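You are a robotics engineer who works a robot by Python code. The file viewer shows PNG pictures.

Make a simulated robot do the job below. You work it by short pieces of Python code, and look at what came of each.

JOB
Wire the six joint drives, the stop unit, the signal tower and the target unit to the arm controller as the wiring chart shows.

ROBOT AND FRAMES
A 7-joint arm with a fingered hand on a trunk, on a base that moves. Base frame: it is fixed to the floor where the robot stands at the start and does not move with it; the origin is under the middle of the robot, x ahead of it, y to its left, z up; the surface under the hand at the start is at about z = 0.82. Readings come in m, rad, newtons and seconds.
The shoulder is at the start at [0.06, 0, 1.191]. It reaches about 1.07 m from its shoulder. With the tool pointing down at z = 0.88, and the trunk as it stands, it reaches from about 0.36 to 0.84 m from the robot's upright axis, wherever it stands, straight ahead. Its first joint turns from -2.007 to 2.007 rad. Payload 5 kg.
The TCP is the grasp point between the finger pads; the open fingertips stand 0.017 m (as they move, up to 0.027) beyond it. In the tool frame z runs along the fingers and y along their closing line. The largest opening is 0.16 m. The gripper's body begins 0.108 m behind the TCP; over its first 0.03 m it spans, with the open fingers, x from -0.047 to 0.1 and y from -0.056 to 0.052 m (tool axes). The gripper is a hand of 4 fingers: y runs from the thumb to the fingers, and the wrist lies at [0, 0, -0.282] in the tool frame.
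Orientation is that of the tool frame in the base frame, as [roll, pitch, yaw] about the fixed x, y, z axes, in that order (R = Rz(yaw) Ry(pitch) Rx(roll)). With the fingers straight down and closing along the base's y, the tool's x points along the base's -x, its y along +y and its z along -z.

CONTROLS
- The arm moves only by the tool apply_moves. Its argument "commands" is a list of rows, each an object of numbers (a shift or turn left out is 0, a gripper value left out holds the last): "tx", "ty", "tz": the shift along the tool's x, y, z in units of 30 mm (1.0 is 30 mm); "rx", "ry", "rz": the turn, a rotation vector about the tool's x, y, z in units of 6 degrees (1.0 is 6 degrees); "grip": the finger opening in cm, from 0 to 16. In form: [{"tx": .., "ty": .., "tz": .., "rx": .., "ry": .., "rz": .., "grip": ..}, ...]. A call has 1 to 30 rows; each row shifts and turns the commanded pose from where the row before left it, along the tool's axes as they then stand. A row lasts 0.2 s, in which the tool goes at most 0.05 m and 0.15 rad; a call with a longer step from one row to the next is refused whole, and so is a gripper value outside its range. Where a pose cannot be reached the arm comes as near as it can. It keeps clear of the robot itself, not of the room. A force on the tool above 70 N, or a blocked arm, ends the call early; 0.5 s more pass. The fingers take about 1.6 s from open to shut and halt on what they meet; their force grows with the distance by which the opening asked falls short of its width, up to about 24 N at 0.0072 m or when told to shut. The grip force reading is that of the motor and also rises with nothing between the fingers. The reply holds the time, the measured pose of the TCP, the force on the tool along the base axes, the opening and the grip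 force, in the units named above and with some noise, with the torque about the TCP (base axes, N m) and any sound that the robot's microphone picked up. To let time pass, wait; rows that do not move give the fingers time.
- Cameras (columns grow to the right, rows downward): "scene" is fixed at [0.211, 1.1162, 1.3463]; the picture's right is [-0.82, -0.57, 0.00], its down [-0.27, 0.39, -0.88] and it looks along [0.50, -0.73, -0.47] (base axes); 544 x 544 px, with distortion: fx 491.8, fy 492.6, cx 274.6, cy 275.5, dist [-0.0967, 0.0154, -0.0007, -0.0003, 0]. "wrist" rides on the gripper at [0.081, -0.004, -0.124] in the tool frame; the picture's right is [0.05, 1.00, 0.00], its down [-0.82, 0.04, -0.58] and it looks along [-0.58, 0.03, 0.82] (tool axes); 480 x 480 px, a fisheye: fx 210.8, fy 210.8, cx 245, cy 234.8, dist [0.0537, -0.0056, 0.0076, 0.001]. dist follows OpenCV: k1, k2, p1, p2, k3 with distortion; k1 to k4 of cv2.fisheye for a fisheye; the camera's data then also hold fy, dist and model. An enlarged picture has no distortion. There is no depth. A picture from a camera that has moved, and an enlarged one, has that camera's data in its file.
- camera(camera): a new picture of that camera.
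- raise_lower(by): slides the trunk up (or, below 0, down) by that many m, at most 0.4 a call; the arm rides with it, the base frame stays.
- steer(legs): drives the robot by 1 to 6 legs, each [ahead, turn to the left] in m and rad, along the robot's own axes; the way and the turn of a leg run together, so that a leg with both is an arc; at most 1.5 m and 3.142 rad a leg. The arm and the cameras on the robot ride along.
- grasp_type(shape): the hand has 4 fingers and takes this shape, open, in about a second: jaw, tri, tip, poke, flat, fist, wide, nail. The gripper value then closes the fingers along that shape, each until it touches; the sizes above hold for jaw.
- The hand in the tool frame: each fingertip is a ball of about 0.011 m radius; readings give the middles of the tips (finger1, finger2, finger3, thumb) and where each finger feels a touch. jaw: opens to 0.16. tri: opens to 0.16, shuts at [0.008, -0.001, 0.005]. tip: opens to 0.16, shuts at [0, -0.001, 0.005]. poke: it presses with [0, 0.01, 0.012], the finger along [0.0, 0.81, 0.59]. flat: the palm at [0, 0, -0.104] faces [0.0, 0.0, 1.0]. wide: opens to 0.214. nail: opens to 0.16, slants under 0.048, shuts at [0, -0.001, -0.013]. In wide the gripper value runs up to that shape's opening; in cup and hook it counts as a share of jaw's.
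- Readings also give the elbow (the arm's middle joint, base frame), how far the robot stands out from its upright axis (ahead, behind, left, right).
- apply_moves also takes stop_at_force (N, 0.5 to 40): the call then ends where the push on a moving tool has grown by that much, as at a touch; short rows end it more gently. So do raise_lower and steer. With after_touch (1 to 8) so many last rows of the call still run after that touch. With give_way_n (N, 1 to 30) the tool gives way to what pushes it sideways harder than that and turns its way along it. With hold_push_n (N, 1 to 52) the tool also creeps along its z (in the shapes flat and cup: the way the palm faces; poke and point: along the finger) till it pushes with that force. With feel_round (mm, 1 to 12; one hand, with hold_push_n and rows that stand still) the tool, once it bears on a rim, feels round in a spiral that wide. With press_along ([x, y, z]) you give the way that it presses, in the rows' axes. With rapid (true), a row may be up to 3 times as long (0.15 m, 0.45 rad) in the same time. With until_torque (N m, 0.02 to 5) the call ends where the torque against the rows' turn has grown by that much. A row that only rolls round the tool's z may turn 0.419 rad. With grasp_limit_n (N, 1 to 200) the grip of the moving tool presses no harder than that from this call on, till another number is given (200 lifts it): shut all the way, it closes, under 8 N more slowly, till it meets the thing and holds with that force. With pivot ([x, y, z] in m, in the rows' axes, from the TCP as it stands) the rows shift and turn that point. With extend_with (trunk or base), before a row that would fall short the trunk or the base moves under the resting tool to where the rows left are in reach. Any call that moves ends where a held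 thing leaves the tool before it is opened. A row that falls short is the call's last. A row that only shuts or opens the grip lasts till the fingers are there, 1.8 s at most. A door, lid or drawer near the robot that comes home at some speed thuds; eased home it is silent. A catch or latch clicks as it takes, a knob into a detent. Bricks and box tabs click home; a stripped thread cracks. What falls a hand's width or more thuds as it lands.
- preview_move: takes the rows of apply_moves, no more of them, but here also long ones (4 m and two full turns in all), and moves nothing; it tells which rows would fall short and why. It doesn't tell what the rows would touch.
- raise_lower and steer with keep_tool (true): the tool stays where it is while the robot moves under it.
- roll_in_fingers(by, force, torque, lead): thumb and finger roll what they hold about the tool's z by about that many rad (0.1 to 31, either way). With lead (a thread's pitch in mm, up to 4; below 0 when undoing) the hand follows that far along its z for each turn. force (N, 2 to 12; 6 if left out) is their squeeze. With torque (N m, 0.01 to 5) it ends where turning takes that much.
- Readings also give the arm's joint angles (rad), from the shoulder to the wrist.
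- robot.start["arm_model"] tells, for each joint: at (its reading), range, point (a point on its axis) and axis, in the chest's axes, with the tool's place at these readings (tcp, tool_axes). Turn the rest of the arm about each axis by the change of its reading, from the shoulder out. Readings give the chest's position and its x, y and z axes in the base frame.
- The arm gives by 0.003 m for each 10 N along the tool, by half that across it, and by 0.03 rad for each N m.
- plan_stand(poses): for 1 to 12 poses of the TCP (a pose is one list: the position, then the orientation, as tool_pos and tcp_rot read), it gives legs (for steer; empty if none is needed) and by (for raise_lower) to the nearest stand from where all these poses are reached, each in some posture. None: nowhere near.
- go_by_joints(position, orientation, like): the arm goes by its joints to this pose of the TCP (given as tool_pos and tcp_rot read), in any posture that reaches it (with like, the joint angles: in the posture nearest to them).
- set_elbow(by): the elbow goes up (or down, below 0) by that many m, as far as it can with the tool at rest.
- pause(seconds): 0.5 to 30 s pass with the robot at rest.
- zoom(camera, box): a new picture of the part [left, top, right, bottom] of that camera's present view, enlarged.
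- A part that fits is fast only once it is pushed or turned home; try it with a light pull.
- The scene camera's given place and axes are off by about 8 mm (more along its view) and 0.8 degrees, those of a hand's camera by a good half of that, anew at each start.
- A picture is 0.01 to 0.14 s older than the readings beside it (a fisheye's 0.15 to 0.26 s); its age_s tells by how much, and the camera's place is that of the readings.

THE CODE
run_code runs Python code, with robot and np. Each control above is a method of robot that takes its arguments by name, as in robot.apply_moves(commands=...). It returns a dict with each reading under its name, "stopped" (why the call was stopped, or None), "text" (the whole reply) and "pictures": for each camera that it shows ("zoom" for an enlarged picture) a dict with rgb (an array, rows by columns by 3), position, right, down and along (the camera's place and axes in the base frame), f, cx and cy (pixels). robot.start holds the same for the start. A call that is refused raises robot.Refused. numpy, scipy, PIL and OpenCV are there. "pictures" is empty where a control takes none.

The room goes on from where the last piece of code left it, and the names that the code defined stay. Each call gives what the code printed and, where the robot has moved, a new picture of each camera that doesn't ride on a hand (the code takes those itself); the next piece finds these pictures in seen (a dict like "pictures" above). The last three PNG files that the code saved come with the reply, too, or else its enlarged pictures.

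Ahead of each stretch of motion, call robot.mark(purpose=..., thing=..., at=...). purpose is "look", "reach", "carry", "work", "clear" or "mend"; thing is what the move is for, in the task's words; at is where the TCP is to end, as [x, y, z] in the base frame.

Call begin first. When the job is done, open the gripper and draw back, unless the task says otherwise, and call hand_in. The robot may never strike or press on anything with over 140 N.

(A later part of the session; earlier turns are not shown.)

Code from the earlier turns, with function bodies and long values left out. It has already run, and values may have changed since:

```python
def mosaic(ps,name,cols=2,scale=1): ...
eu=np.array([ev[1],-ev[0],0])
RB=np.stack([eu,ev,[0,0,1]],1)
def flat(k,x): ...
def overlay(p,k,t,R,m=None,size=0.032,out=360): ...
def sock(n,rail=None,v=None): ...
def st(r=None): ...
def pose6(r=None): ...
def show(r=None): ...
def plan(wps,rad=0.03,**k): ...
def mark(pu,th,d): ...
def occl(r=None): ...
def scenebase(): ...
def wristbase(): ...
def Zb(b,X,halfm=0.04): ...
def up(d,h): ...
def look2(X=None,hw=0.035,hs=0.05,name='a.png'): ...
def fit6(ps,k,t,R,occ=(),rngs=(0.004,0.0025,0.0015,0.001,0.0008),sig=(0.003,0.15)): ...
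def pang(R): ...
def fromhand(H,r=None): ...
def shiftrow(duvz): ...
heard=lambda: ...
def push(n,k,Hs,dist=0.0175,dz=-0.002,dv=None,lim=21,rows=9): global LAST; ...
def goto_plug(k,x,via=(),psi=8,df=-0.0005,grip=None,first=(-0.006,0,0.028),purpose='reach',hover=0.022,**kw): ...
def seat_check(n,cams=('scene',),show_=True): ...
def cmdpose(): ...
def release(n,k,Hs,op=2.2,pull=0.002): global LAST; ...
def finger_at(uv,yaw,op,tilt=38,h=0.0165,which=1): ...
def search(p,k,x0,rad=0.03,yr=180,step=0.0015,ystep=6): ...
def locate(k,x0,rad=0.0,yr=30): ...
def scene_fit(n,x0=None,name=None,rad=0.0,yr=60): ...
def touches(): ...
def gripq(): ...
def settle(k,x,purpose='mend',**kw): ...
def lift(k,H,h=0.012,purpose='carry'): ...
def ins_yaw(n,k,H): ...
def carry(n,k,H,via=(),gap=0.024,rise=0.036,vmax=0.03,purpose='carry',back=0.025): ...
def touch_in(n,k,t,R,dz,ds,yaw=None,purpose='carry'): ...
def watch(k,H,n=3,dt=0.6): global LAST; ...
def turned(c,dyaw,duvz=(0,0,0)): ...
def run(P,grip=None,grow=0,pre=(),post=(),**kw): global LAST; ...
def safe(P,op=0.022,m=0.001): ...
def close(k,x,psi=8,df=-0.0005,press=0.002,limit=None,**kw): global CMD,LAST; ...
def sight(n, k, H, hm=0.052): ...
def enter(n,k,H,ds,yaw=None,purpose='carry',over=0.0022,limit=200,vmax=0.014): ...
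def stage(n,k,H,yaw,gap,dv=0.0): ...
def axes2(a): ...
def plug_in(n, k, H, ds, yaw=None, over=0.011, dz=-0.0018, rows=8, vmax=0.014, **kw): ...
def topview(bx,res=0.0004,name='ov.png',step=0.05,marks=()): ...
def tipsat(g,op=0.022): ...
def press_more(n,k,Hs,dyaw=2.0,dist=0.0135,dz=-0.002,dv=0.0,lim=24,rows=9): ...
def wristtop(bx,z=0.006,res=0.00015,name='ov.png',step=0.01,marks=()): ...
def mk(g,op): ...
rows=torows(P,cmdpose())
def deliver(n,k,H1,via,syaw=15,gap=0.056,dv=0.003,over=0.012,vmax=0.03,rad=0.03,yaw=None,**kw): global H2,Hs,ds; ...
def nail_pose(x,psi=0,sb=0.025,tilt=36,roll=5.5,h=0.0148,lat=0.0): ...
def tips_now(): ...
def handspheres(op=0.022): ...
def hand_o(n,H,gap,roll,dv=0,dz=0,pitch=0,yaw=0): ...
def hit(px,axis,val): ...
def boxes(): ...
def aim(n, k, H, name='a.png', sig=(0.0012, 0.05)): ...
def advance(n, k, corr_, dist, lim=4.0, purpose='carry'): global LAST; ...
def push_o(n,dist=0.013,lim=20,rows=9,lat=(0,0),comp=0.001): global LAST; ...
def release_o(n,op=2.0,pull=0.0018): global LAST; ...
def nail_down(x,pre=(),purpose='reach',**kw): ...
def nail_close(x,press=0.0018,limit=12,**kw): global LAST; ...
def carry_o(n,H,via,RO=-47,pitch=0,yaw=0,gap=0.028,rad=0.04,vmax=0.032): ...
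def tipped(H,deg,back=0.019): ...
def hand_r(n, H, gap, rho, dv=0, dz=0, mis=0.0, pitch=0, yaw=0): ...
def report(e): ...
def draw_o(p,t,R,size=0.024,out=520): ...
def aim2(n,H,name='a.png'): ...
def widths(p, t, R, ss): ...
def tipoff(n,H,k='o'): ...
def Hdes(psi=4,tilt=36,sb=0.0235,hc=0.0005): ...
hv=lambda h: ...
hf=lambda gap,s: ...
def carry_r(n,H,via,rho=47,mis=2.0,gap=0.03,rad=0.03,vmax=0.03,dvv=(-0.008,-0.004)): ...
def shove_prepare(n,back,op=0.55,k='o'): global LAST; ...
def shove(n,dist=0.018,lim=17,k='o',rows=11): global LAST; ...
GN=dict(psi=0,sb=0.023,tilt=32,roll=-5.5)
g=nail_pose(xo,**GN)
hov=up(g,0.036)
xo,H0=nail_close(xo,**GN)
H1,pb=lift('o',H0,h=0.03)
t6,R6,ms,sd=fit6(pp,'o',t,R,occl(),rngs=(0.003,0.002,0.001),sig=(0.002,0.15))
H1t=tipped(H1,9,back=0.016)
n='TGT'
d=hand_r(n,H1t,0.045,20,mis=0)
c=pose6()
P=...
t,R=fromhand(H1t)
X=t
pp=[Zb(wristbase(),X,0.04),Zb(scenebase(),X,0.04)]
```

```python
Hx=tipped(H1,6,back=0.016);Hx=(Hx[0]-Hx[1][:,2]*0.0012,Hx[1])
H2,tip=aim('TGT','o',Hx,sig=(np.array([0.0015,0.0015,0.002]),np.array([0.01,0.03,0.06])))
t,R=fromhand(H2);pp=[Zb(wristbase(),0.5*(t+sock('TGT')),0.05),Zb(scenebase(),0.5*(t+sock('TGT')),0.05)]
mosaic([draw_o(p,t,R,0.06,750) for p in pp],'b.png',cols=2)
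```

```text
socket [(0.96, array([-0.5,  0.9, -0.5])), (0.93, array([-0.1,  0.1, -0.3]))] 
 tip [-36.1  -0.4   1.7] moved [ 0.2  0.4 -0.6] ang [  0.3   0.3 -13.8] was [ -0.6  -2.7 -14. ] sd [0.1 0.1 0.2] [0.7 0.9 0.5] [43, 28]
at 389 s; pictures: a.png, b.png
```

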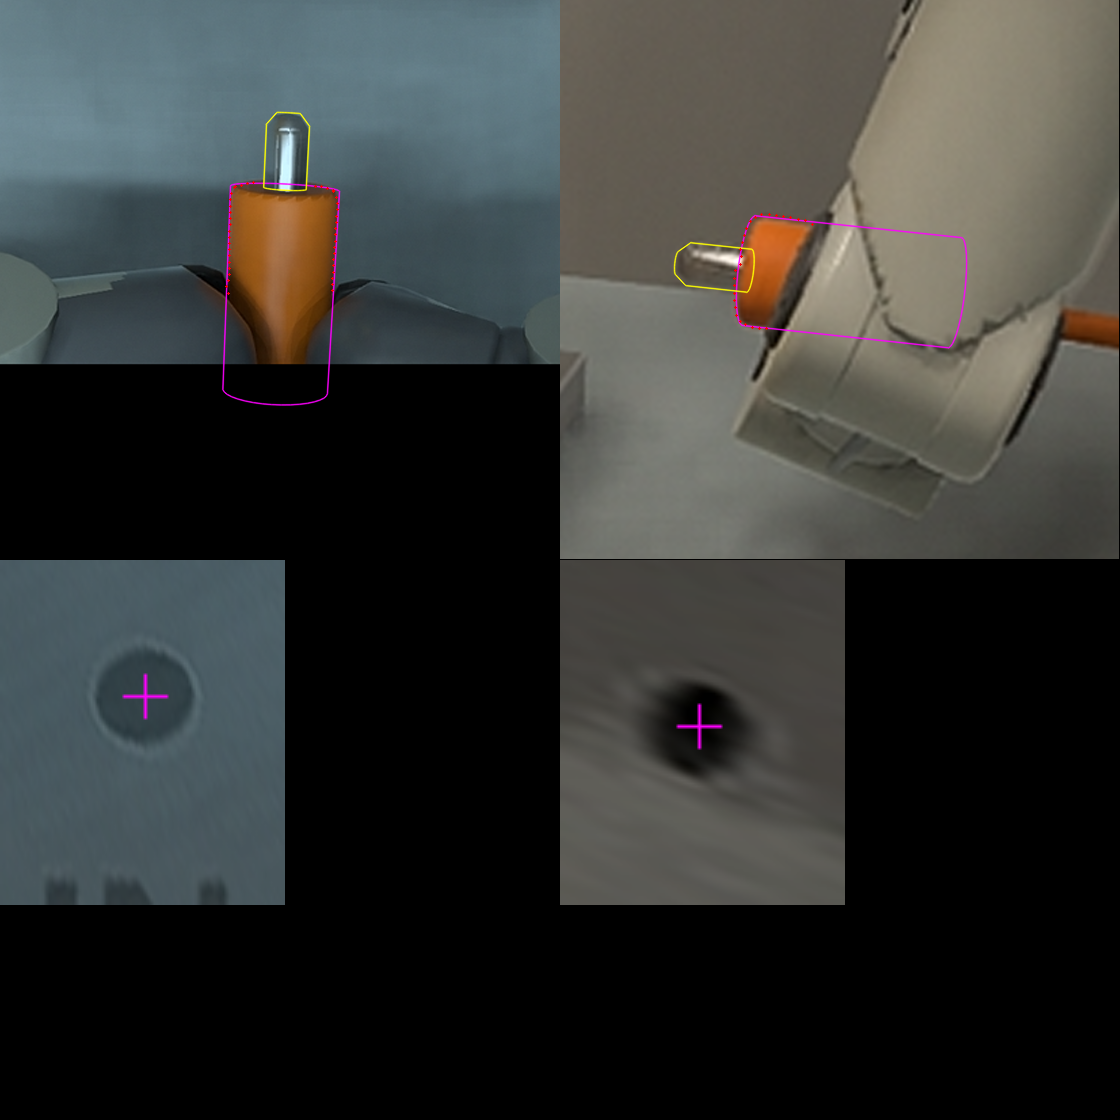

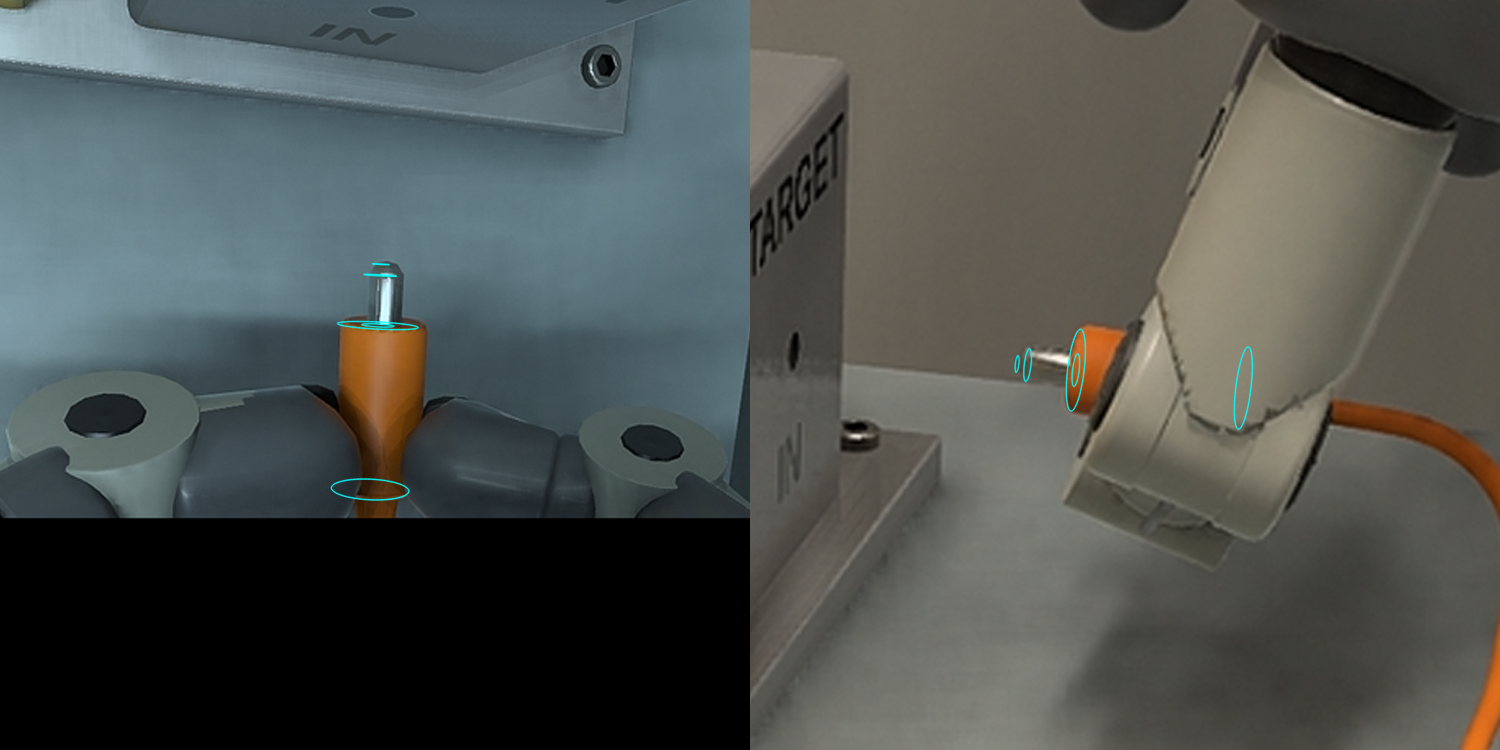

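```python
u0=pose6()[0];advance('TGT','o',(0.0004,-0.0017),0.0361);went=pose6()[0]-u0-0.0361
look2(X=sock('TGT')-eu*0.008,hw=0.018,hs=0.018,name='b.png')
assert went>0.0018 and touches()[1] is not None and touches()[0] is None,went
push_o('TGT',dist=0.0145,rows=10,lim=18)
```

```text
went 39.0 mm
t 392.2 pose [  0.8351  -0.2634   0.8633   0.1141  22.7533 -19.9826] F(uvz) [0.1 0.1 0.1] w 0.0026 gf 19.2 stop stopped in row 15: the force on the tool changed by as much as was asked; the commanded pose now lies on the row's line, as far along as the tool got
  q [0.559, 0.953, -0.14, 0.794, -0.204, 1.028, 0.625] tips [[0.0302, 0.0954, 0.0043], [0.0003, 0.0128, -0.0117], [-0.0296, 0.0943, 0.0043], [-0.0006, -0.0165, -0.0145]]
  torque: [0.0, 0.03, 0.01] | touch: [-, [0.0004, 0.005, -0.0022], -, [-0.0011, -0.0087, -0.0011]] | joints allow a turn about the tool's z of: [2.618, -3.84] | stopped in row 15: the force on the tool changed by as much as was asked; the commanded pose now lies on the row's line, as far along as the tool got
went 9.8 F [-10.2   3.    1.3]
t 394.5 pose [  0.8449  -0.2642   0.8616   0.1441  22.3307 -20.039 ] F(uvz) [-10.2   3.    1.3] w 0.0026 gf 24.3 stop None
  q [0.553, 1.002, -0.147, 0.709, -0.216, 1.079, 0.62] tips [[0.0296, 0.094, 0.0049], [0.0003, 0.0128, -0.0117], [-0.0296, 0.0935, 0.0049], [-0.0006, -0.0165, -0.0145]]
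  torque: [0.01, -0.02, 0.07] | touch: [-, [0.0012, 0.0055, -0.002], -, [0.0023, -0.0093, -0.0023]] | joints allow a turn about the tool's z of: [2.618, -3.84]
at 395 s; pictures: scene, b.png, a.png
```

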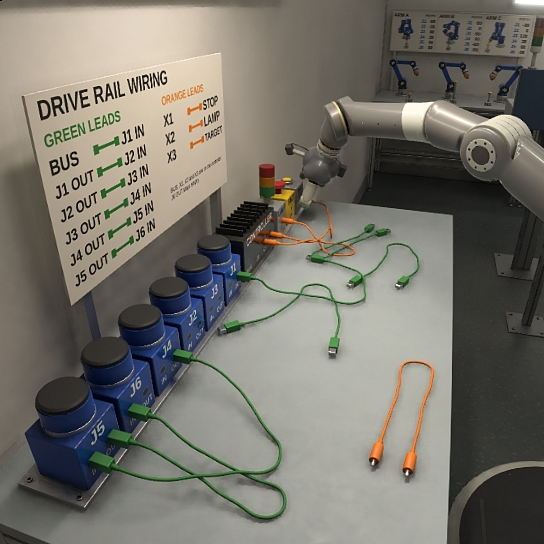

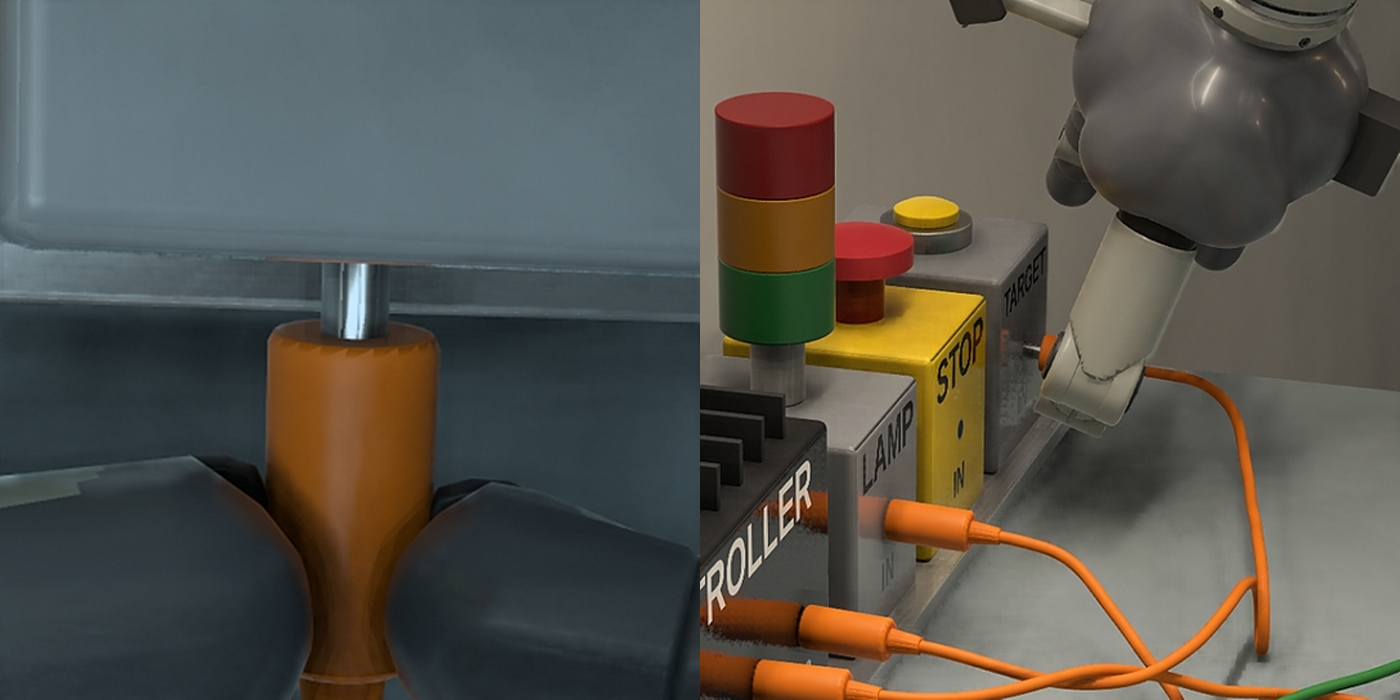

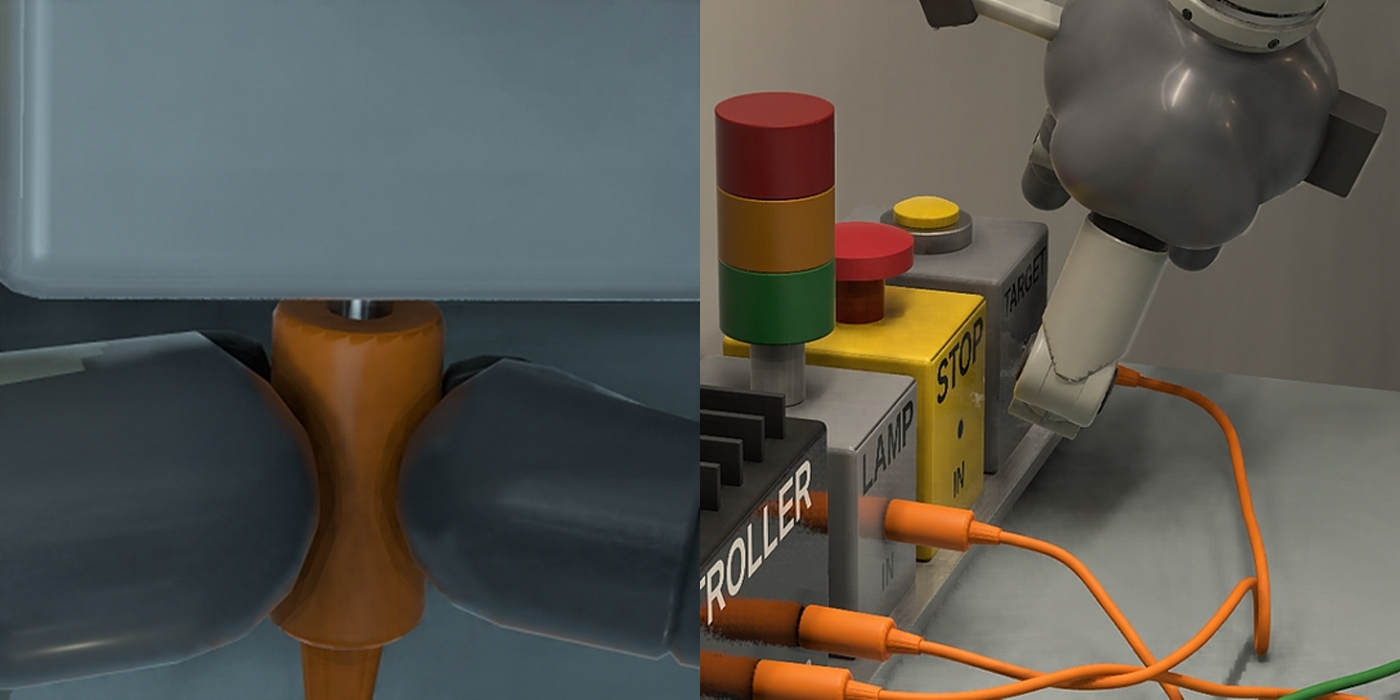

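```python
shove_prepare('TGT',0.0235,op=0.8)
```

```text
t 398.8 pose [  0.8223  -0.2631   0.8612   0.1348  22.6929 -19.9907] F(uvz) [ 0.4 -0.   0.4] w 0.0072 gf 0.0 stop None
  q [0.564, 0.904, -0.136, 0.89, -0.187, 0.972, 0.628] tips [[0.0299, 0.1209, -0.0122], [0.0002, 0.0143, -0.0122], [-0.0301, 0.1253, -0.0153], [-0.0005, -0.0171, -0.0136]]
  torque: [0.0, 0.06, 0.02] | touch: [-, -, -, [0.0048, -0.0081, -0.0017]] | joints allow a turn about the tool's z of: [2.793, -3.84]
at 399 s; pictures: scene, b.png
```

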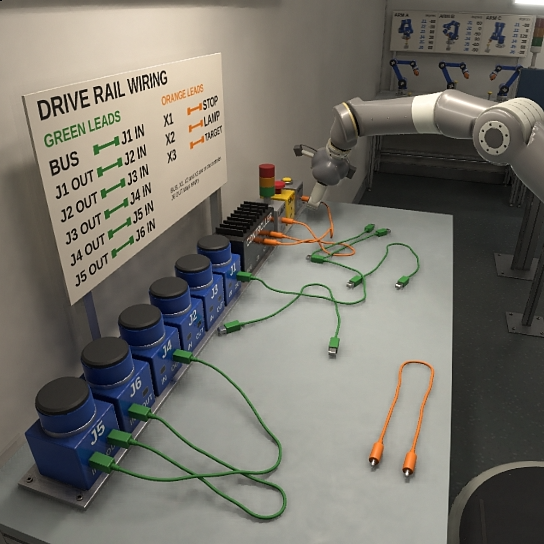

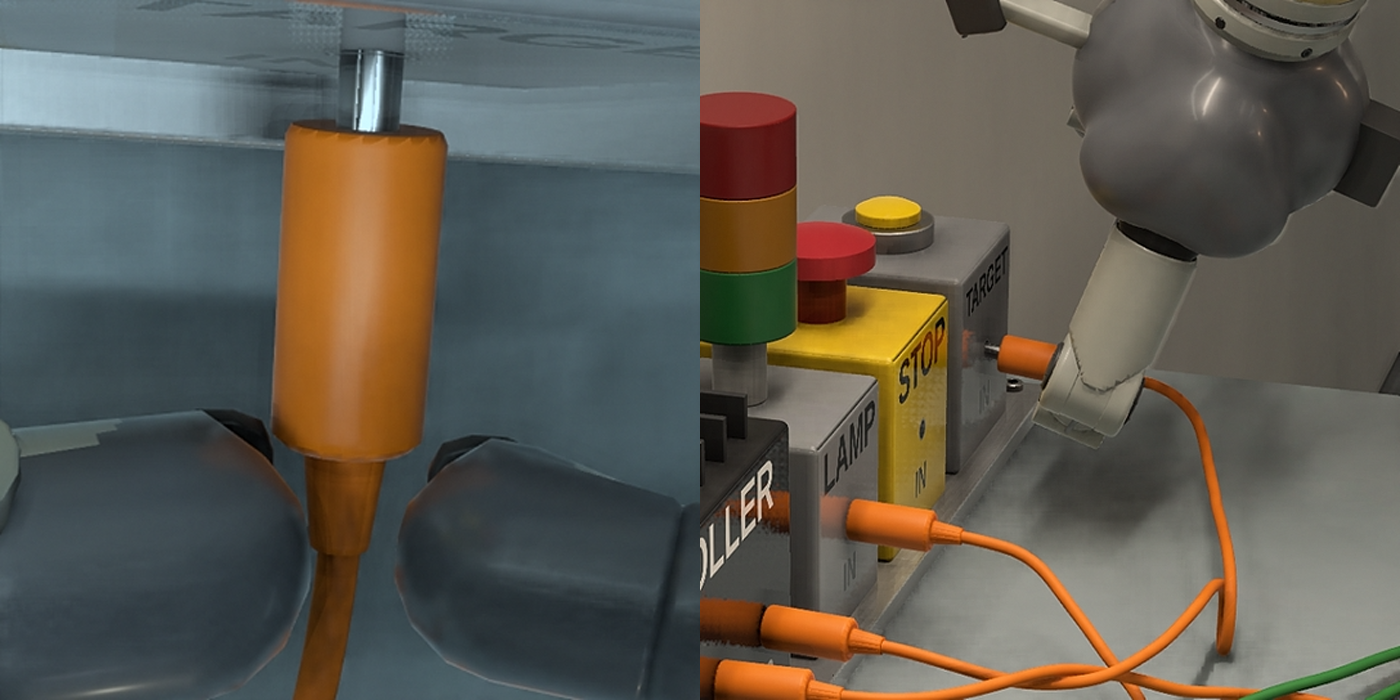

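```python
LAST=robot.apply_moves(commands=[shiftrow([-0.003,0,-0.0005]),{'grip':0}],grasp_limit_n=200);print(touches(),LAST['gripper_width'])
assert touches()[1] is not None and touches()[3] is not None
u0=pose6()[0];rows=[shiftrow([0.0005,0,0.0011])]*2+[shiftrow([0.0016,0,-0.0001])]*11+[{'tx':0}]
LAST=robot.apply_moves(commands=rows,stop_at_force=21);print('went %.1f'%((pose6()[0]-u0)*1e3));show()
look2(X=sock('TGT')-eu*0.016,hw=0.028,hs=0.018);
```

```text
[None, None, None, None] 0.0015
Traceback (most recent call last):
  File "code148", line 2, in <module>
    assert touches()[1] is not None and touches()[3] is not None
           ^^^^^^^^^^^^^^^^^^^^^^^^^^^^^^^^^^^^^^^^^^^^^^^^^^^^^
AssertionError
at 400 s; pictures: scene
```

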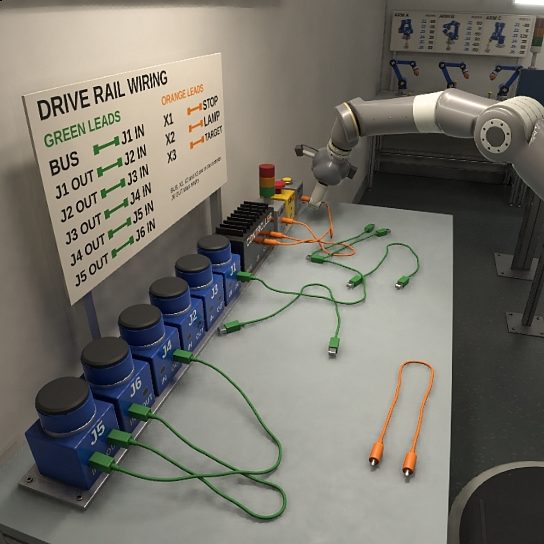

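```python
show();LAST=robot.pause(seconds=0.5);show()
look2(X=sock('TGT')-eu*0.028,hw=0.032,hs=0.018);
```

```text
t 399.9 pose [  0.8187  -0.2633   0.8601   0.1348  22.6929 -19.9907] F(uvz) [-2.6  0.9  0.3] w 0.0015 gf 5.1 stop None
  q [0.564, 0.894, -0.134, 0.908, -0.183, 0.962, 0.63] tips [[0.0311, 0.1181, -0.0089], [0.0001, 0.0066, -0.0148], [-0.0299, 0.1175, -0.0089], [-0.0001, -0.0133, -0.0159]]
  torque: [0.01, 0.0, 0.01] | joints allow a turn about the tool's z of: [2.793, -3.84]
t 400.4 pose [  0.8186  -0.2632   0.8601   0.1348  22.6929 -19.9907] F(uvz) [-1.9  0.8  0.4] w 0.0009 gf 4.5 stop None
  q [0.564, 0.894, -0.134, 0.908, -0.183, 0.962, 0.63] tips [[0.0298, 0.1141, -0.0051], [0.0001, 0.0066, -0.0148], [-0.0299, 0.1128, -0.006], [-0.0001, -0.0133, -0.0159]]
  mean force: [-1.34, 0.57, -0.17] | torque: [-0.01, 0.0, -0.02]
at 400 s; pictures: scene, a.png
```

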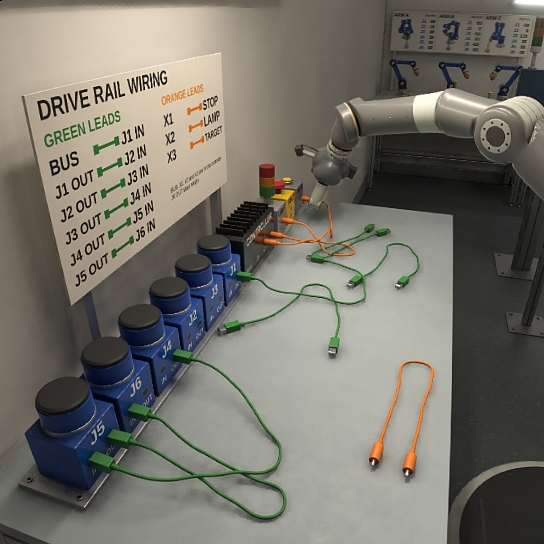

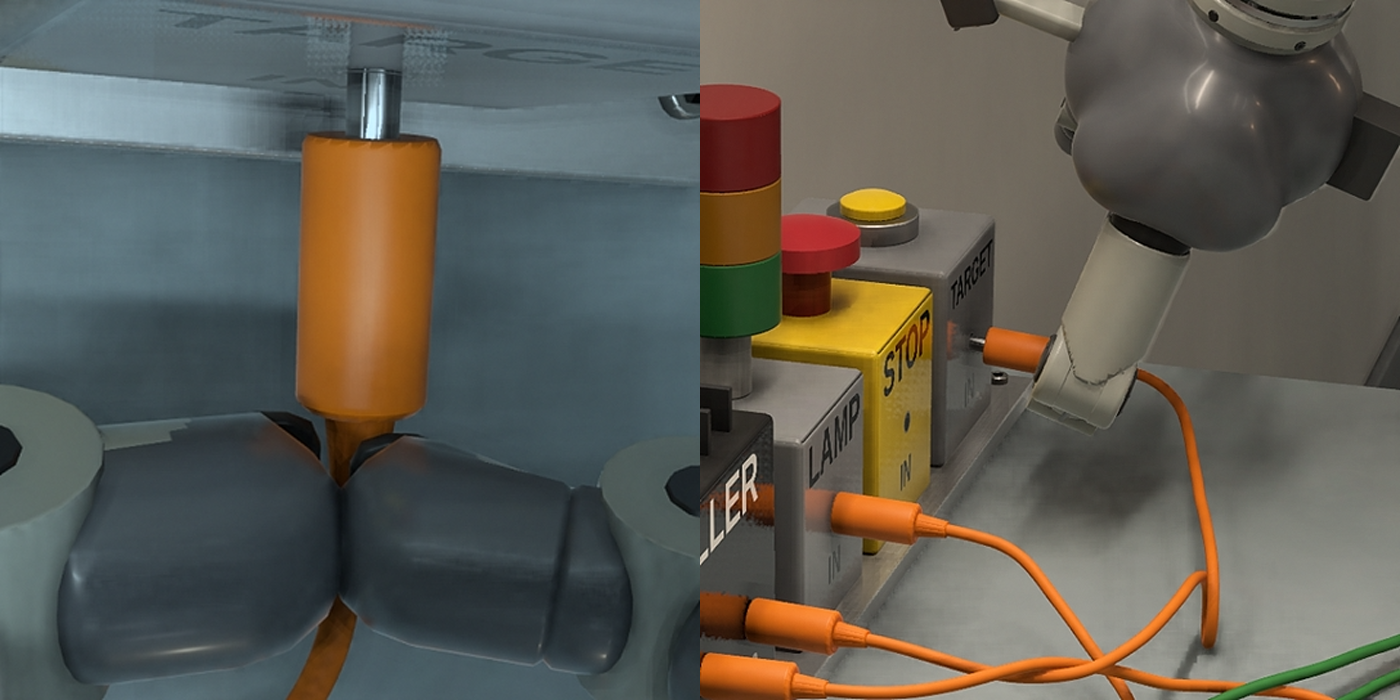

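```python
mark('mend','orange lead plug into TARGET',pose6()-[0,0.002,0.004,0,0,0])
LAST=robot.apply_moves(commands=[{'grip':1.2},shiftrow([-0.0005,-0.0014,-0.0018]),shiftrow([0,-0.0012,-0.0018]),{'grip':0}],grasp_limit_n=200);show()
look2(X=sock('TGT')-eu*0.028,hw=0.032,hs=0.018);
```

```text
t 402.9 pose [  0.8172  -0.2661   0.8584   0.1348  22.6929 -19.9907] F(uvz) [0.1 0.5 0.1] w 0.0004 gf 14.4 stop None
  q [0.569, 0.901, -0.133, 0.904, -0.182, 0.96, 0.625] tips [[0.0311, 0.1153, -0.0059], [0.0005, 0.009, -0.0112], [-0.03, 0.1169, -0.0088], [0.0, -0.014, -0.0141]]
  torque: [0.0, -0.02, 0.01] | touch: [-, [0.0063, 0.0017, -0.0027], -, [0.0076, -0.0067, -0.0032]] | joints allow a turn about the tool's z of: [2.793, -3.84]
at 403 s; pictures: scene, a.png
```

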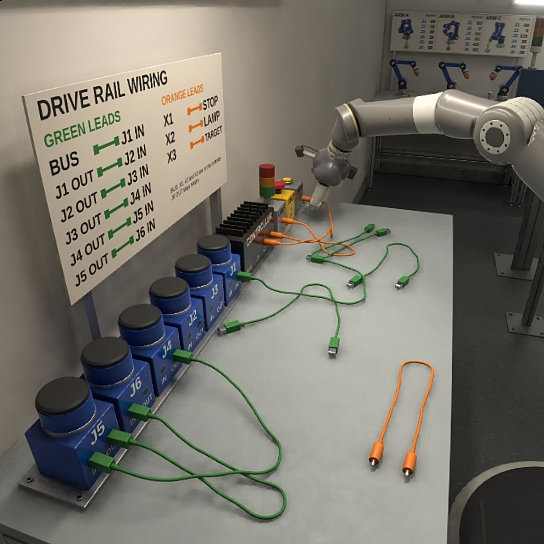

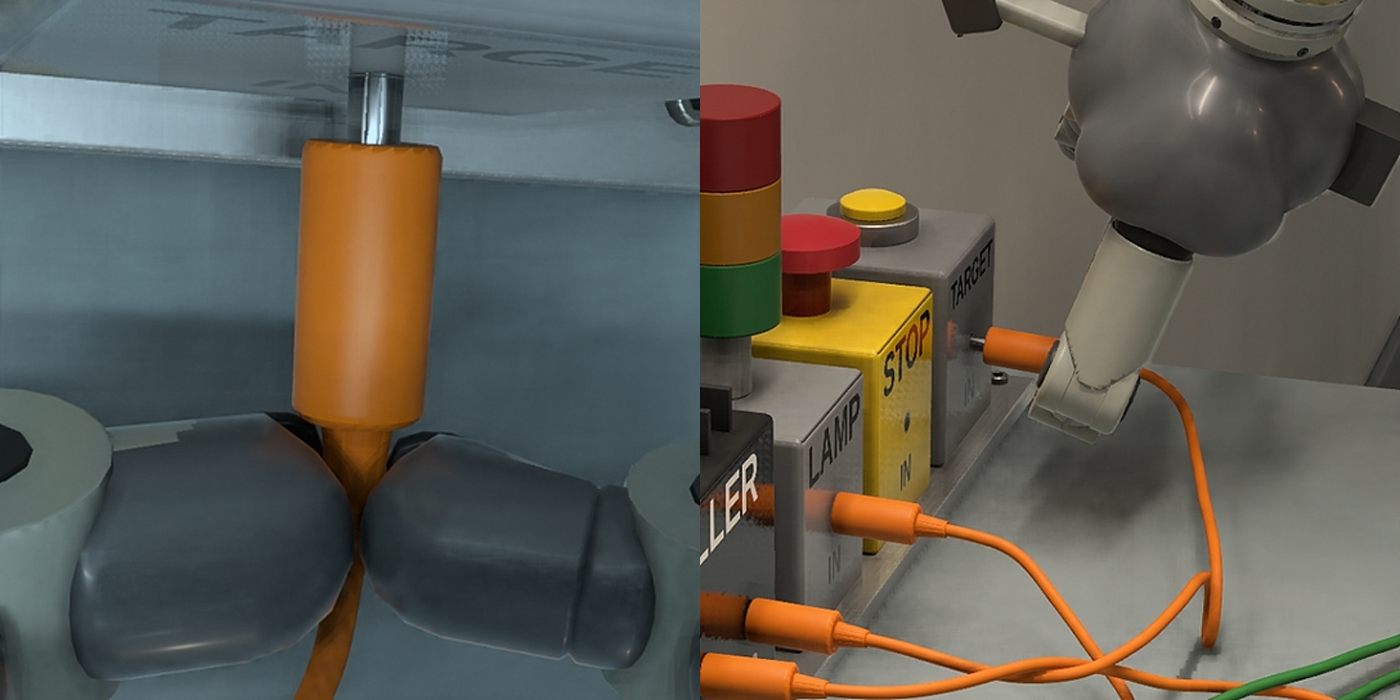

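```python
mark('work','orange lead plug into TARGET',pose6()+[0.007,0,0,0,0,0])
u0=pose6()[0];rows=[shiftrow([0.0008,0.0002,0.0005])]*2+[shiftrow([0.0016,0,-0.00005])]*11+[{'tx':0}]
LAST=robot.apply_moves(commands=rows,stop_at_force=22);print('went %.1f'%((pose6()[0]-u0)*1e3));show()
look2(X=sock('TGT')-eu*0.018,hw=0.03,hs=0.018);
```

```text
went 2.1
t 405.5 pose [  0.8193  -0.2692   0.8557   0.2665  21.9156 -20.1475] F(uvz) [-4.7  0.5 -0.3] w 0.0001 gf 24.0 stop stopped in row 11: the force on the tool changed by as much as was asked; the commanded pose now lies on the row's line, as far along as the tool got
  q [0.569, 0.923, -0.141, 0.866, -0.19, 0.99, 0.618] tips [[0.0301, 0.0955, 0.004], [0.0006, 0.0078, -0.0122], [-0.0302, 0.0949, 0.0048], [0.0, -0.0141, -0.0128]]
  torque: [0.0, 0.09, -0.02] | touch: [-, [0.0053, 0.0007, -0.0034], -, [0.0049, -0.0045, -0.0022]] | joints allow a turn about the tool's z of: [2.793, -3.84] | stopped in row 11: the force on the tool changed by as much as was asked; the commanded pose now lies on the row's line, as far along as the tool got
at 406 s; pictures: scene, a.png
```

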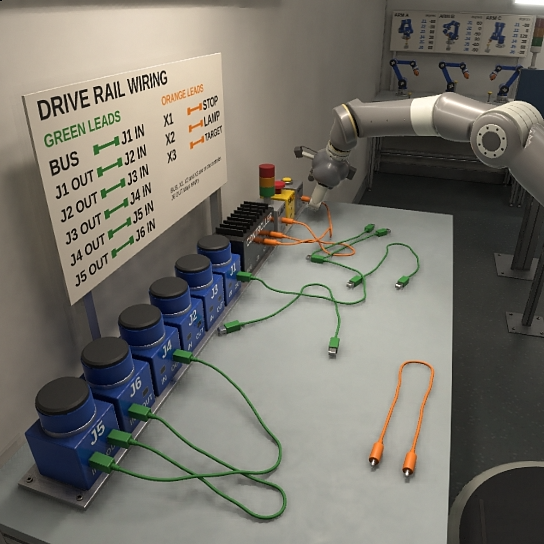

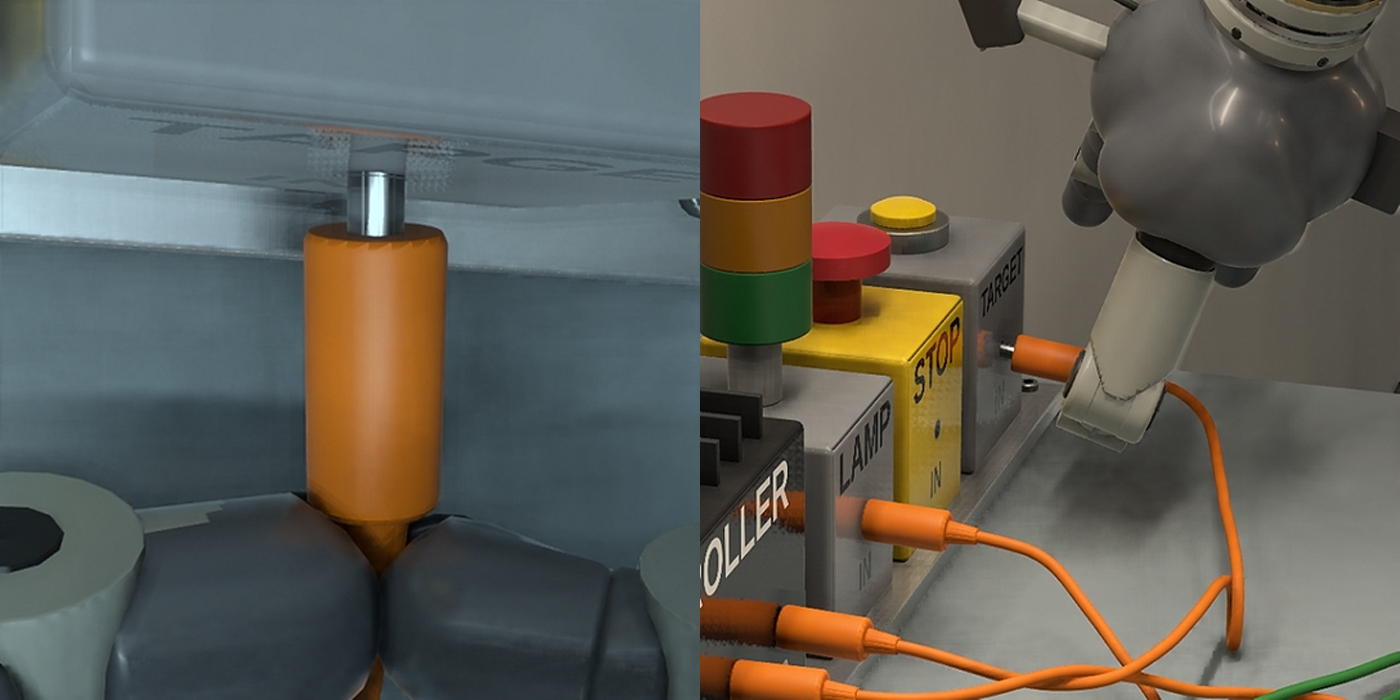

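```python
mark('mend','orange lead plug into TARGET',pose6()+[0,0.002,0.0055,0,0,0])
LAST=robot.apply_moves(commands=[shiftrow([-0.0005,0.0007,0.0018])]*3+[{'tx':0}]*2);show()
def hang(n,k='o',gap=0.006,name='a.png'):
    S=sock(n);pp=[Zb(wristbase(),S-eu*0.018,0.035),Zb(scenebase(),S-eu*0.018,0.035)]
    for i,p in enumerate(pp): pass
    t,R,ms,sd=fit6(pp,k,S-eu*gap,RB,occl(),rngs=(0.004,0.003,0.002,0.001),sig=(0.002,np.array([0.01,0.15,0.15])))
    print('front',(RB.T@(t-S)*1e3).round(1),'ang',pang(R).round(1),[len(m['I']) for m in ms],np.degrees(sd[3:]).round(1))
    mosaic([overlay(p,k,t,R,m,size=0.032,out=650) for p,m in zip(pp,ms)],name,cols=2);return t,R
hang('TGT');
```

```text
t 406.7 pose [  0.8207  -0.2681   0.8581   0.3169  21.7187 -20.0646] F(uvz) [-2.4 -0.3 -3.5] w 0.0001 gf 23.8 stop None
  q [0.564, 0.918, -0.147, 0.864, -0.195, 1.002, 0.618] tips [[0.0301, 0.0955, 0.004], [0.0004, 0.0076, -0.0108], [-0.0302, 0.0949, 0.0048], [-0.0001, -0.0123, -0.0117]]
  mean force: [-2.2, -1.53, -2.58] | torque: [-0.1, 0.16, -0.02] | touch: [-, [0.0039, 0.0014, -0.0023], -, [0.0048, -0.0056, -0.0019]] | joints allow a turn about the tool's z of: [2.793, -3.84]
front [-3.8 -1.4 -0.4] ang [ 5.7  6.5 -0.3] [75, 65] [0.6 0.9 0.4]
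at 407 s; pictures: scene, a.png
```

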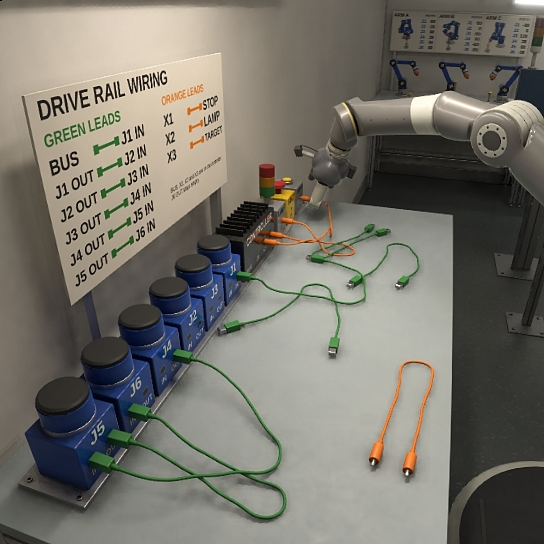

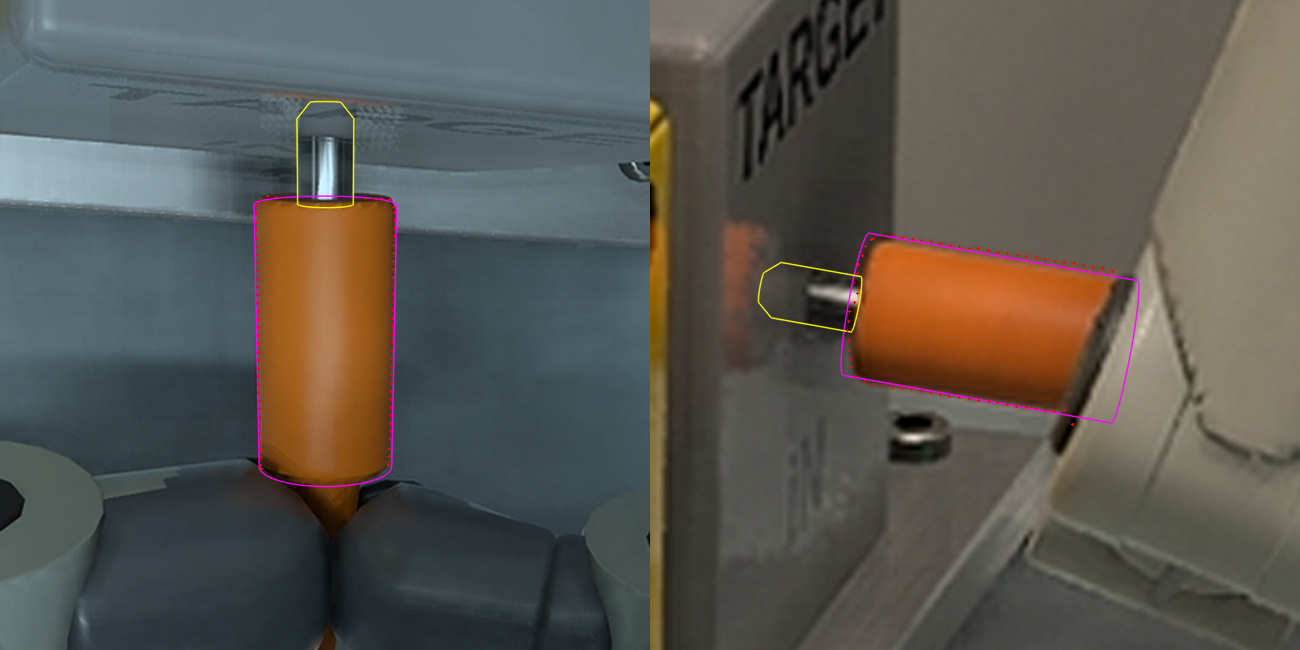

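```python
def turnrows(rv_deg,piv,n=3):
    w=st()[1].T@(RB@np.array(rv_deg,float))/6/n;return [dict(rx=float(w[0]),ry=float(w[1]),rz=float(w[2]))]*n,[float(x_) for x_ in piv]
rows,pv=turnrows([0,5.0,-4.5],[0.004,-0.002,-0.002])
LAST=robot.apply_moves(commands=rows+[{'tx':0}]*2,pivot=pv);show();hang('TGT',gap=0.0045);
```

```text
t 407.8 pose [  0.8177  -0.2667   0.8605  -2.0912  16.489  -19.9896] F(uvz) [-6.4  1.8 -3.6] w 0.0001 gf 24.2 stop None
  q [0.522, 1.012, -0.223, 0.672, -0.286, 1.222, 0.646] tips [[0.0301, 0.0955, 0.004], [0.0004, 0.0076, -0.0108], [-0.0302, 0.0949, 0.0048], [-0.0001, -0.0123, -0.0117]]
  mean force: [-7.31, -0.98, -3.81] | torque: [-0.04, 0.09, 0.1] | touch: [-, [0.0043, 0.0011, -0.0032], -, [0.0066, -0.0062, -0.0018]] | joints allow a turn about the tool's z of: [2.618, -3.84]
front [-5.6 -1.5 -0.9] ang [ 1.2 -2.5 -0. ] [73, 44] [0.6 1.7 0.7]
at 408 s; pictures: scene, a.png
```

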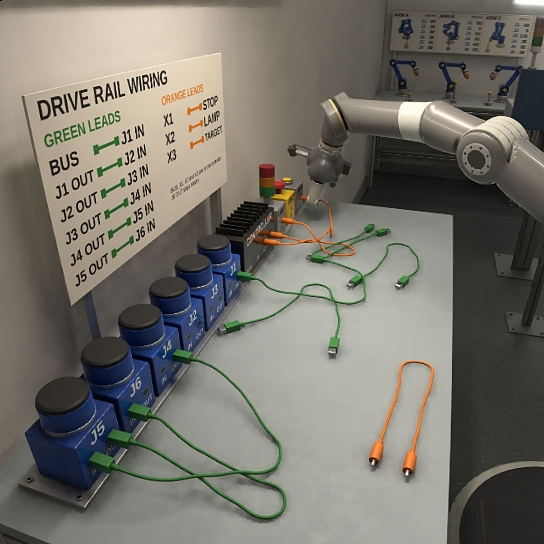

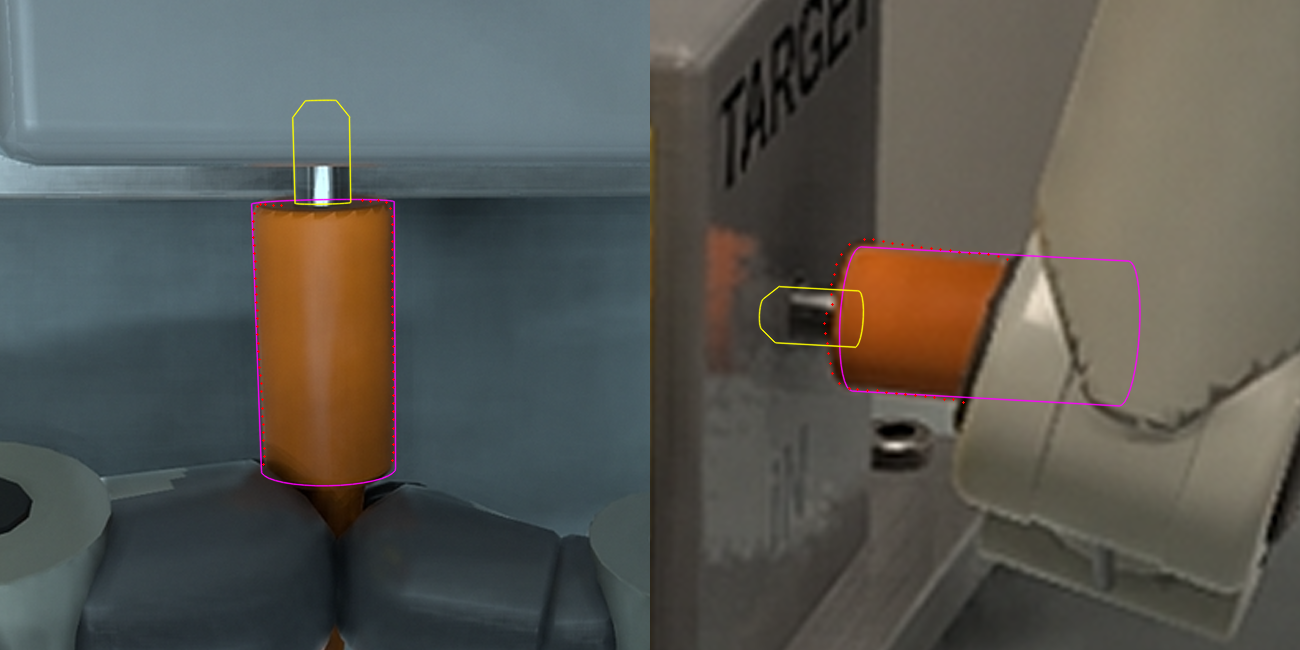

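```python
mark('work','orange lead plug into TARGET',pose6()+[0.005,0,0,0,0,0])
u0=pose6()[0];rows=[shiftrow([0.0013,0,-0.0003])]*2+[shiftrow([0.0013,0,0])]*6+[{'tx':0}]*2
LAST=robot.apply_moves(commands=rows,stop_at_force=19);print('went %.1f'%((pose6()[0]-u0)*1e3));show()
look2(X=sock('TGT')-eu*0.018,hw=0.03,hs=0.018);
```

```text
went 3.3
t 410.0 pose [  0.821   -0.2668   0.8596  -2.1424  16.1798 -19.9631] F(uvz) [-7.9 -0.9 -1.4] w 0.0001 gf 24.4 stop stopped in row 8: the force on the tool changed by as much as was asked; the commanded pose now lies on the row's line, as far along as the tool got
  q [0.524, 1.035, -0.227, 0.632, -0.291, 1.25, 0.637] tips [[0.0301, 0.0955, 0.004], [0.0004, 0.0076, -0.0108], [-0.0302, 0.0949, 0.0048], [-0.0001, -0.0123, -0.0117]]
  torque: [0.01, 0.04, -0.03] | touch: [-, [0.0036, 0.0014, -0.0035], -, [0.0048, -0.0048, -0.0026]] | joints allow a turn about the tool's z of: [2.618, -3.84] | stopped in row 8: the force on the tool changed by as much as was asked; the commanded pose now lies on the row's line, as far along as the tool got
at 410 s; pictures: scene, a.png
```

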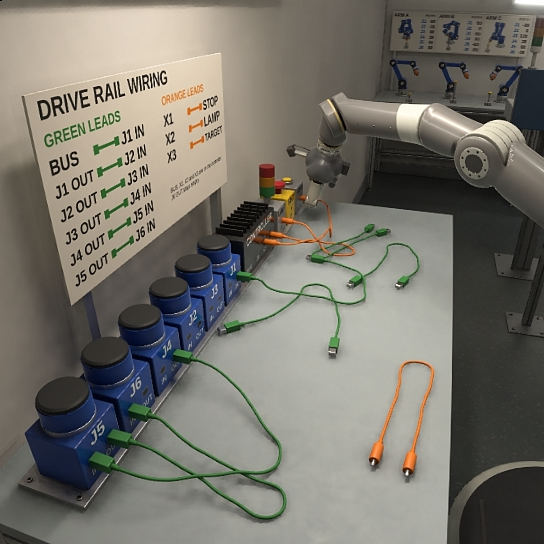

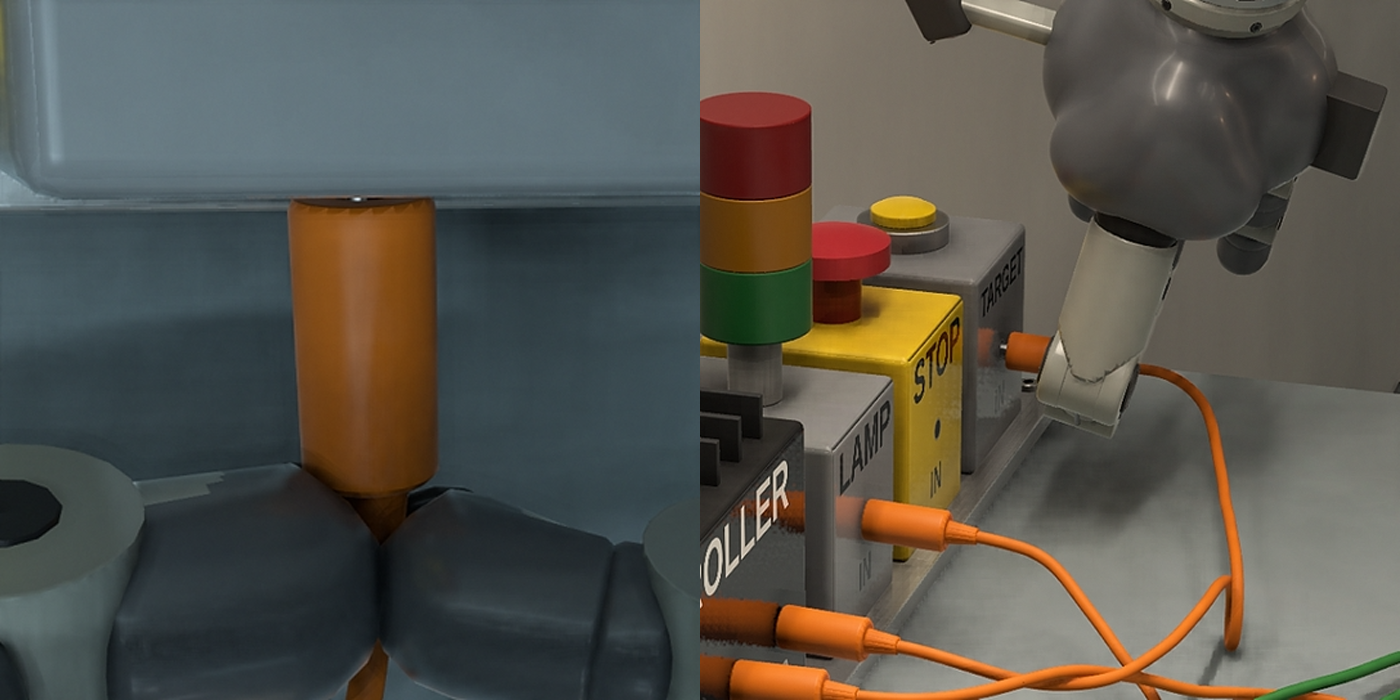

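```python
u0=pose6()[0];rows=[shiftrow([0.0013,0.0003,0])]*2+[shiftrow([0.0013,0,0])]*8+[{'tx':0}]*2
LAST=robot.apply_moves(commands=rows,stop_at_force=28);print('went %.1f'%((pose6()[0]-u0)*1e3));show()
look2(X=sock('TGT')-eu*0.018,hw=0.03,hs=0.018);
```

```text
went 0.7
t 412.6 pose [  0.8217  -0.2692   0.8591  -1.9773  15.8215 -20.0518] F(uvz) [-11.2   2.6  -0.2] w 0.0001 gf 23.9 stop stopped in row 10: the force on the tool changed by as much as was asked; the commanded pose now lies on the row's line, as far along as the tool got
  q [0.527, 1.054, -0.232, 0.597, -0.297, 1.276, 0.628] tips [[0.0301, 0.0955, 0.004], [0.0004, 0.0076, -0.0108], [-0.0302, 0.0949, 0.0048], [-0.0001, -0.0123, -0.0117]]
  torque: [-0.05, 0.06, 0.08] | touch: [-, [0.005, 0.0017, -0.0036], -, [0.0052, -0.0057, -0.0019]] | joints allow a turn about the tool's z of: [2.443, -3.665] | stopped in row 10: the force on the tool changed by as much as was asked; the commanded pose now lies on the row's line, as far along as the tool got
at 413 s; pictures: scene, a.png
```

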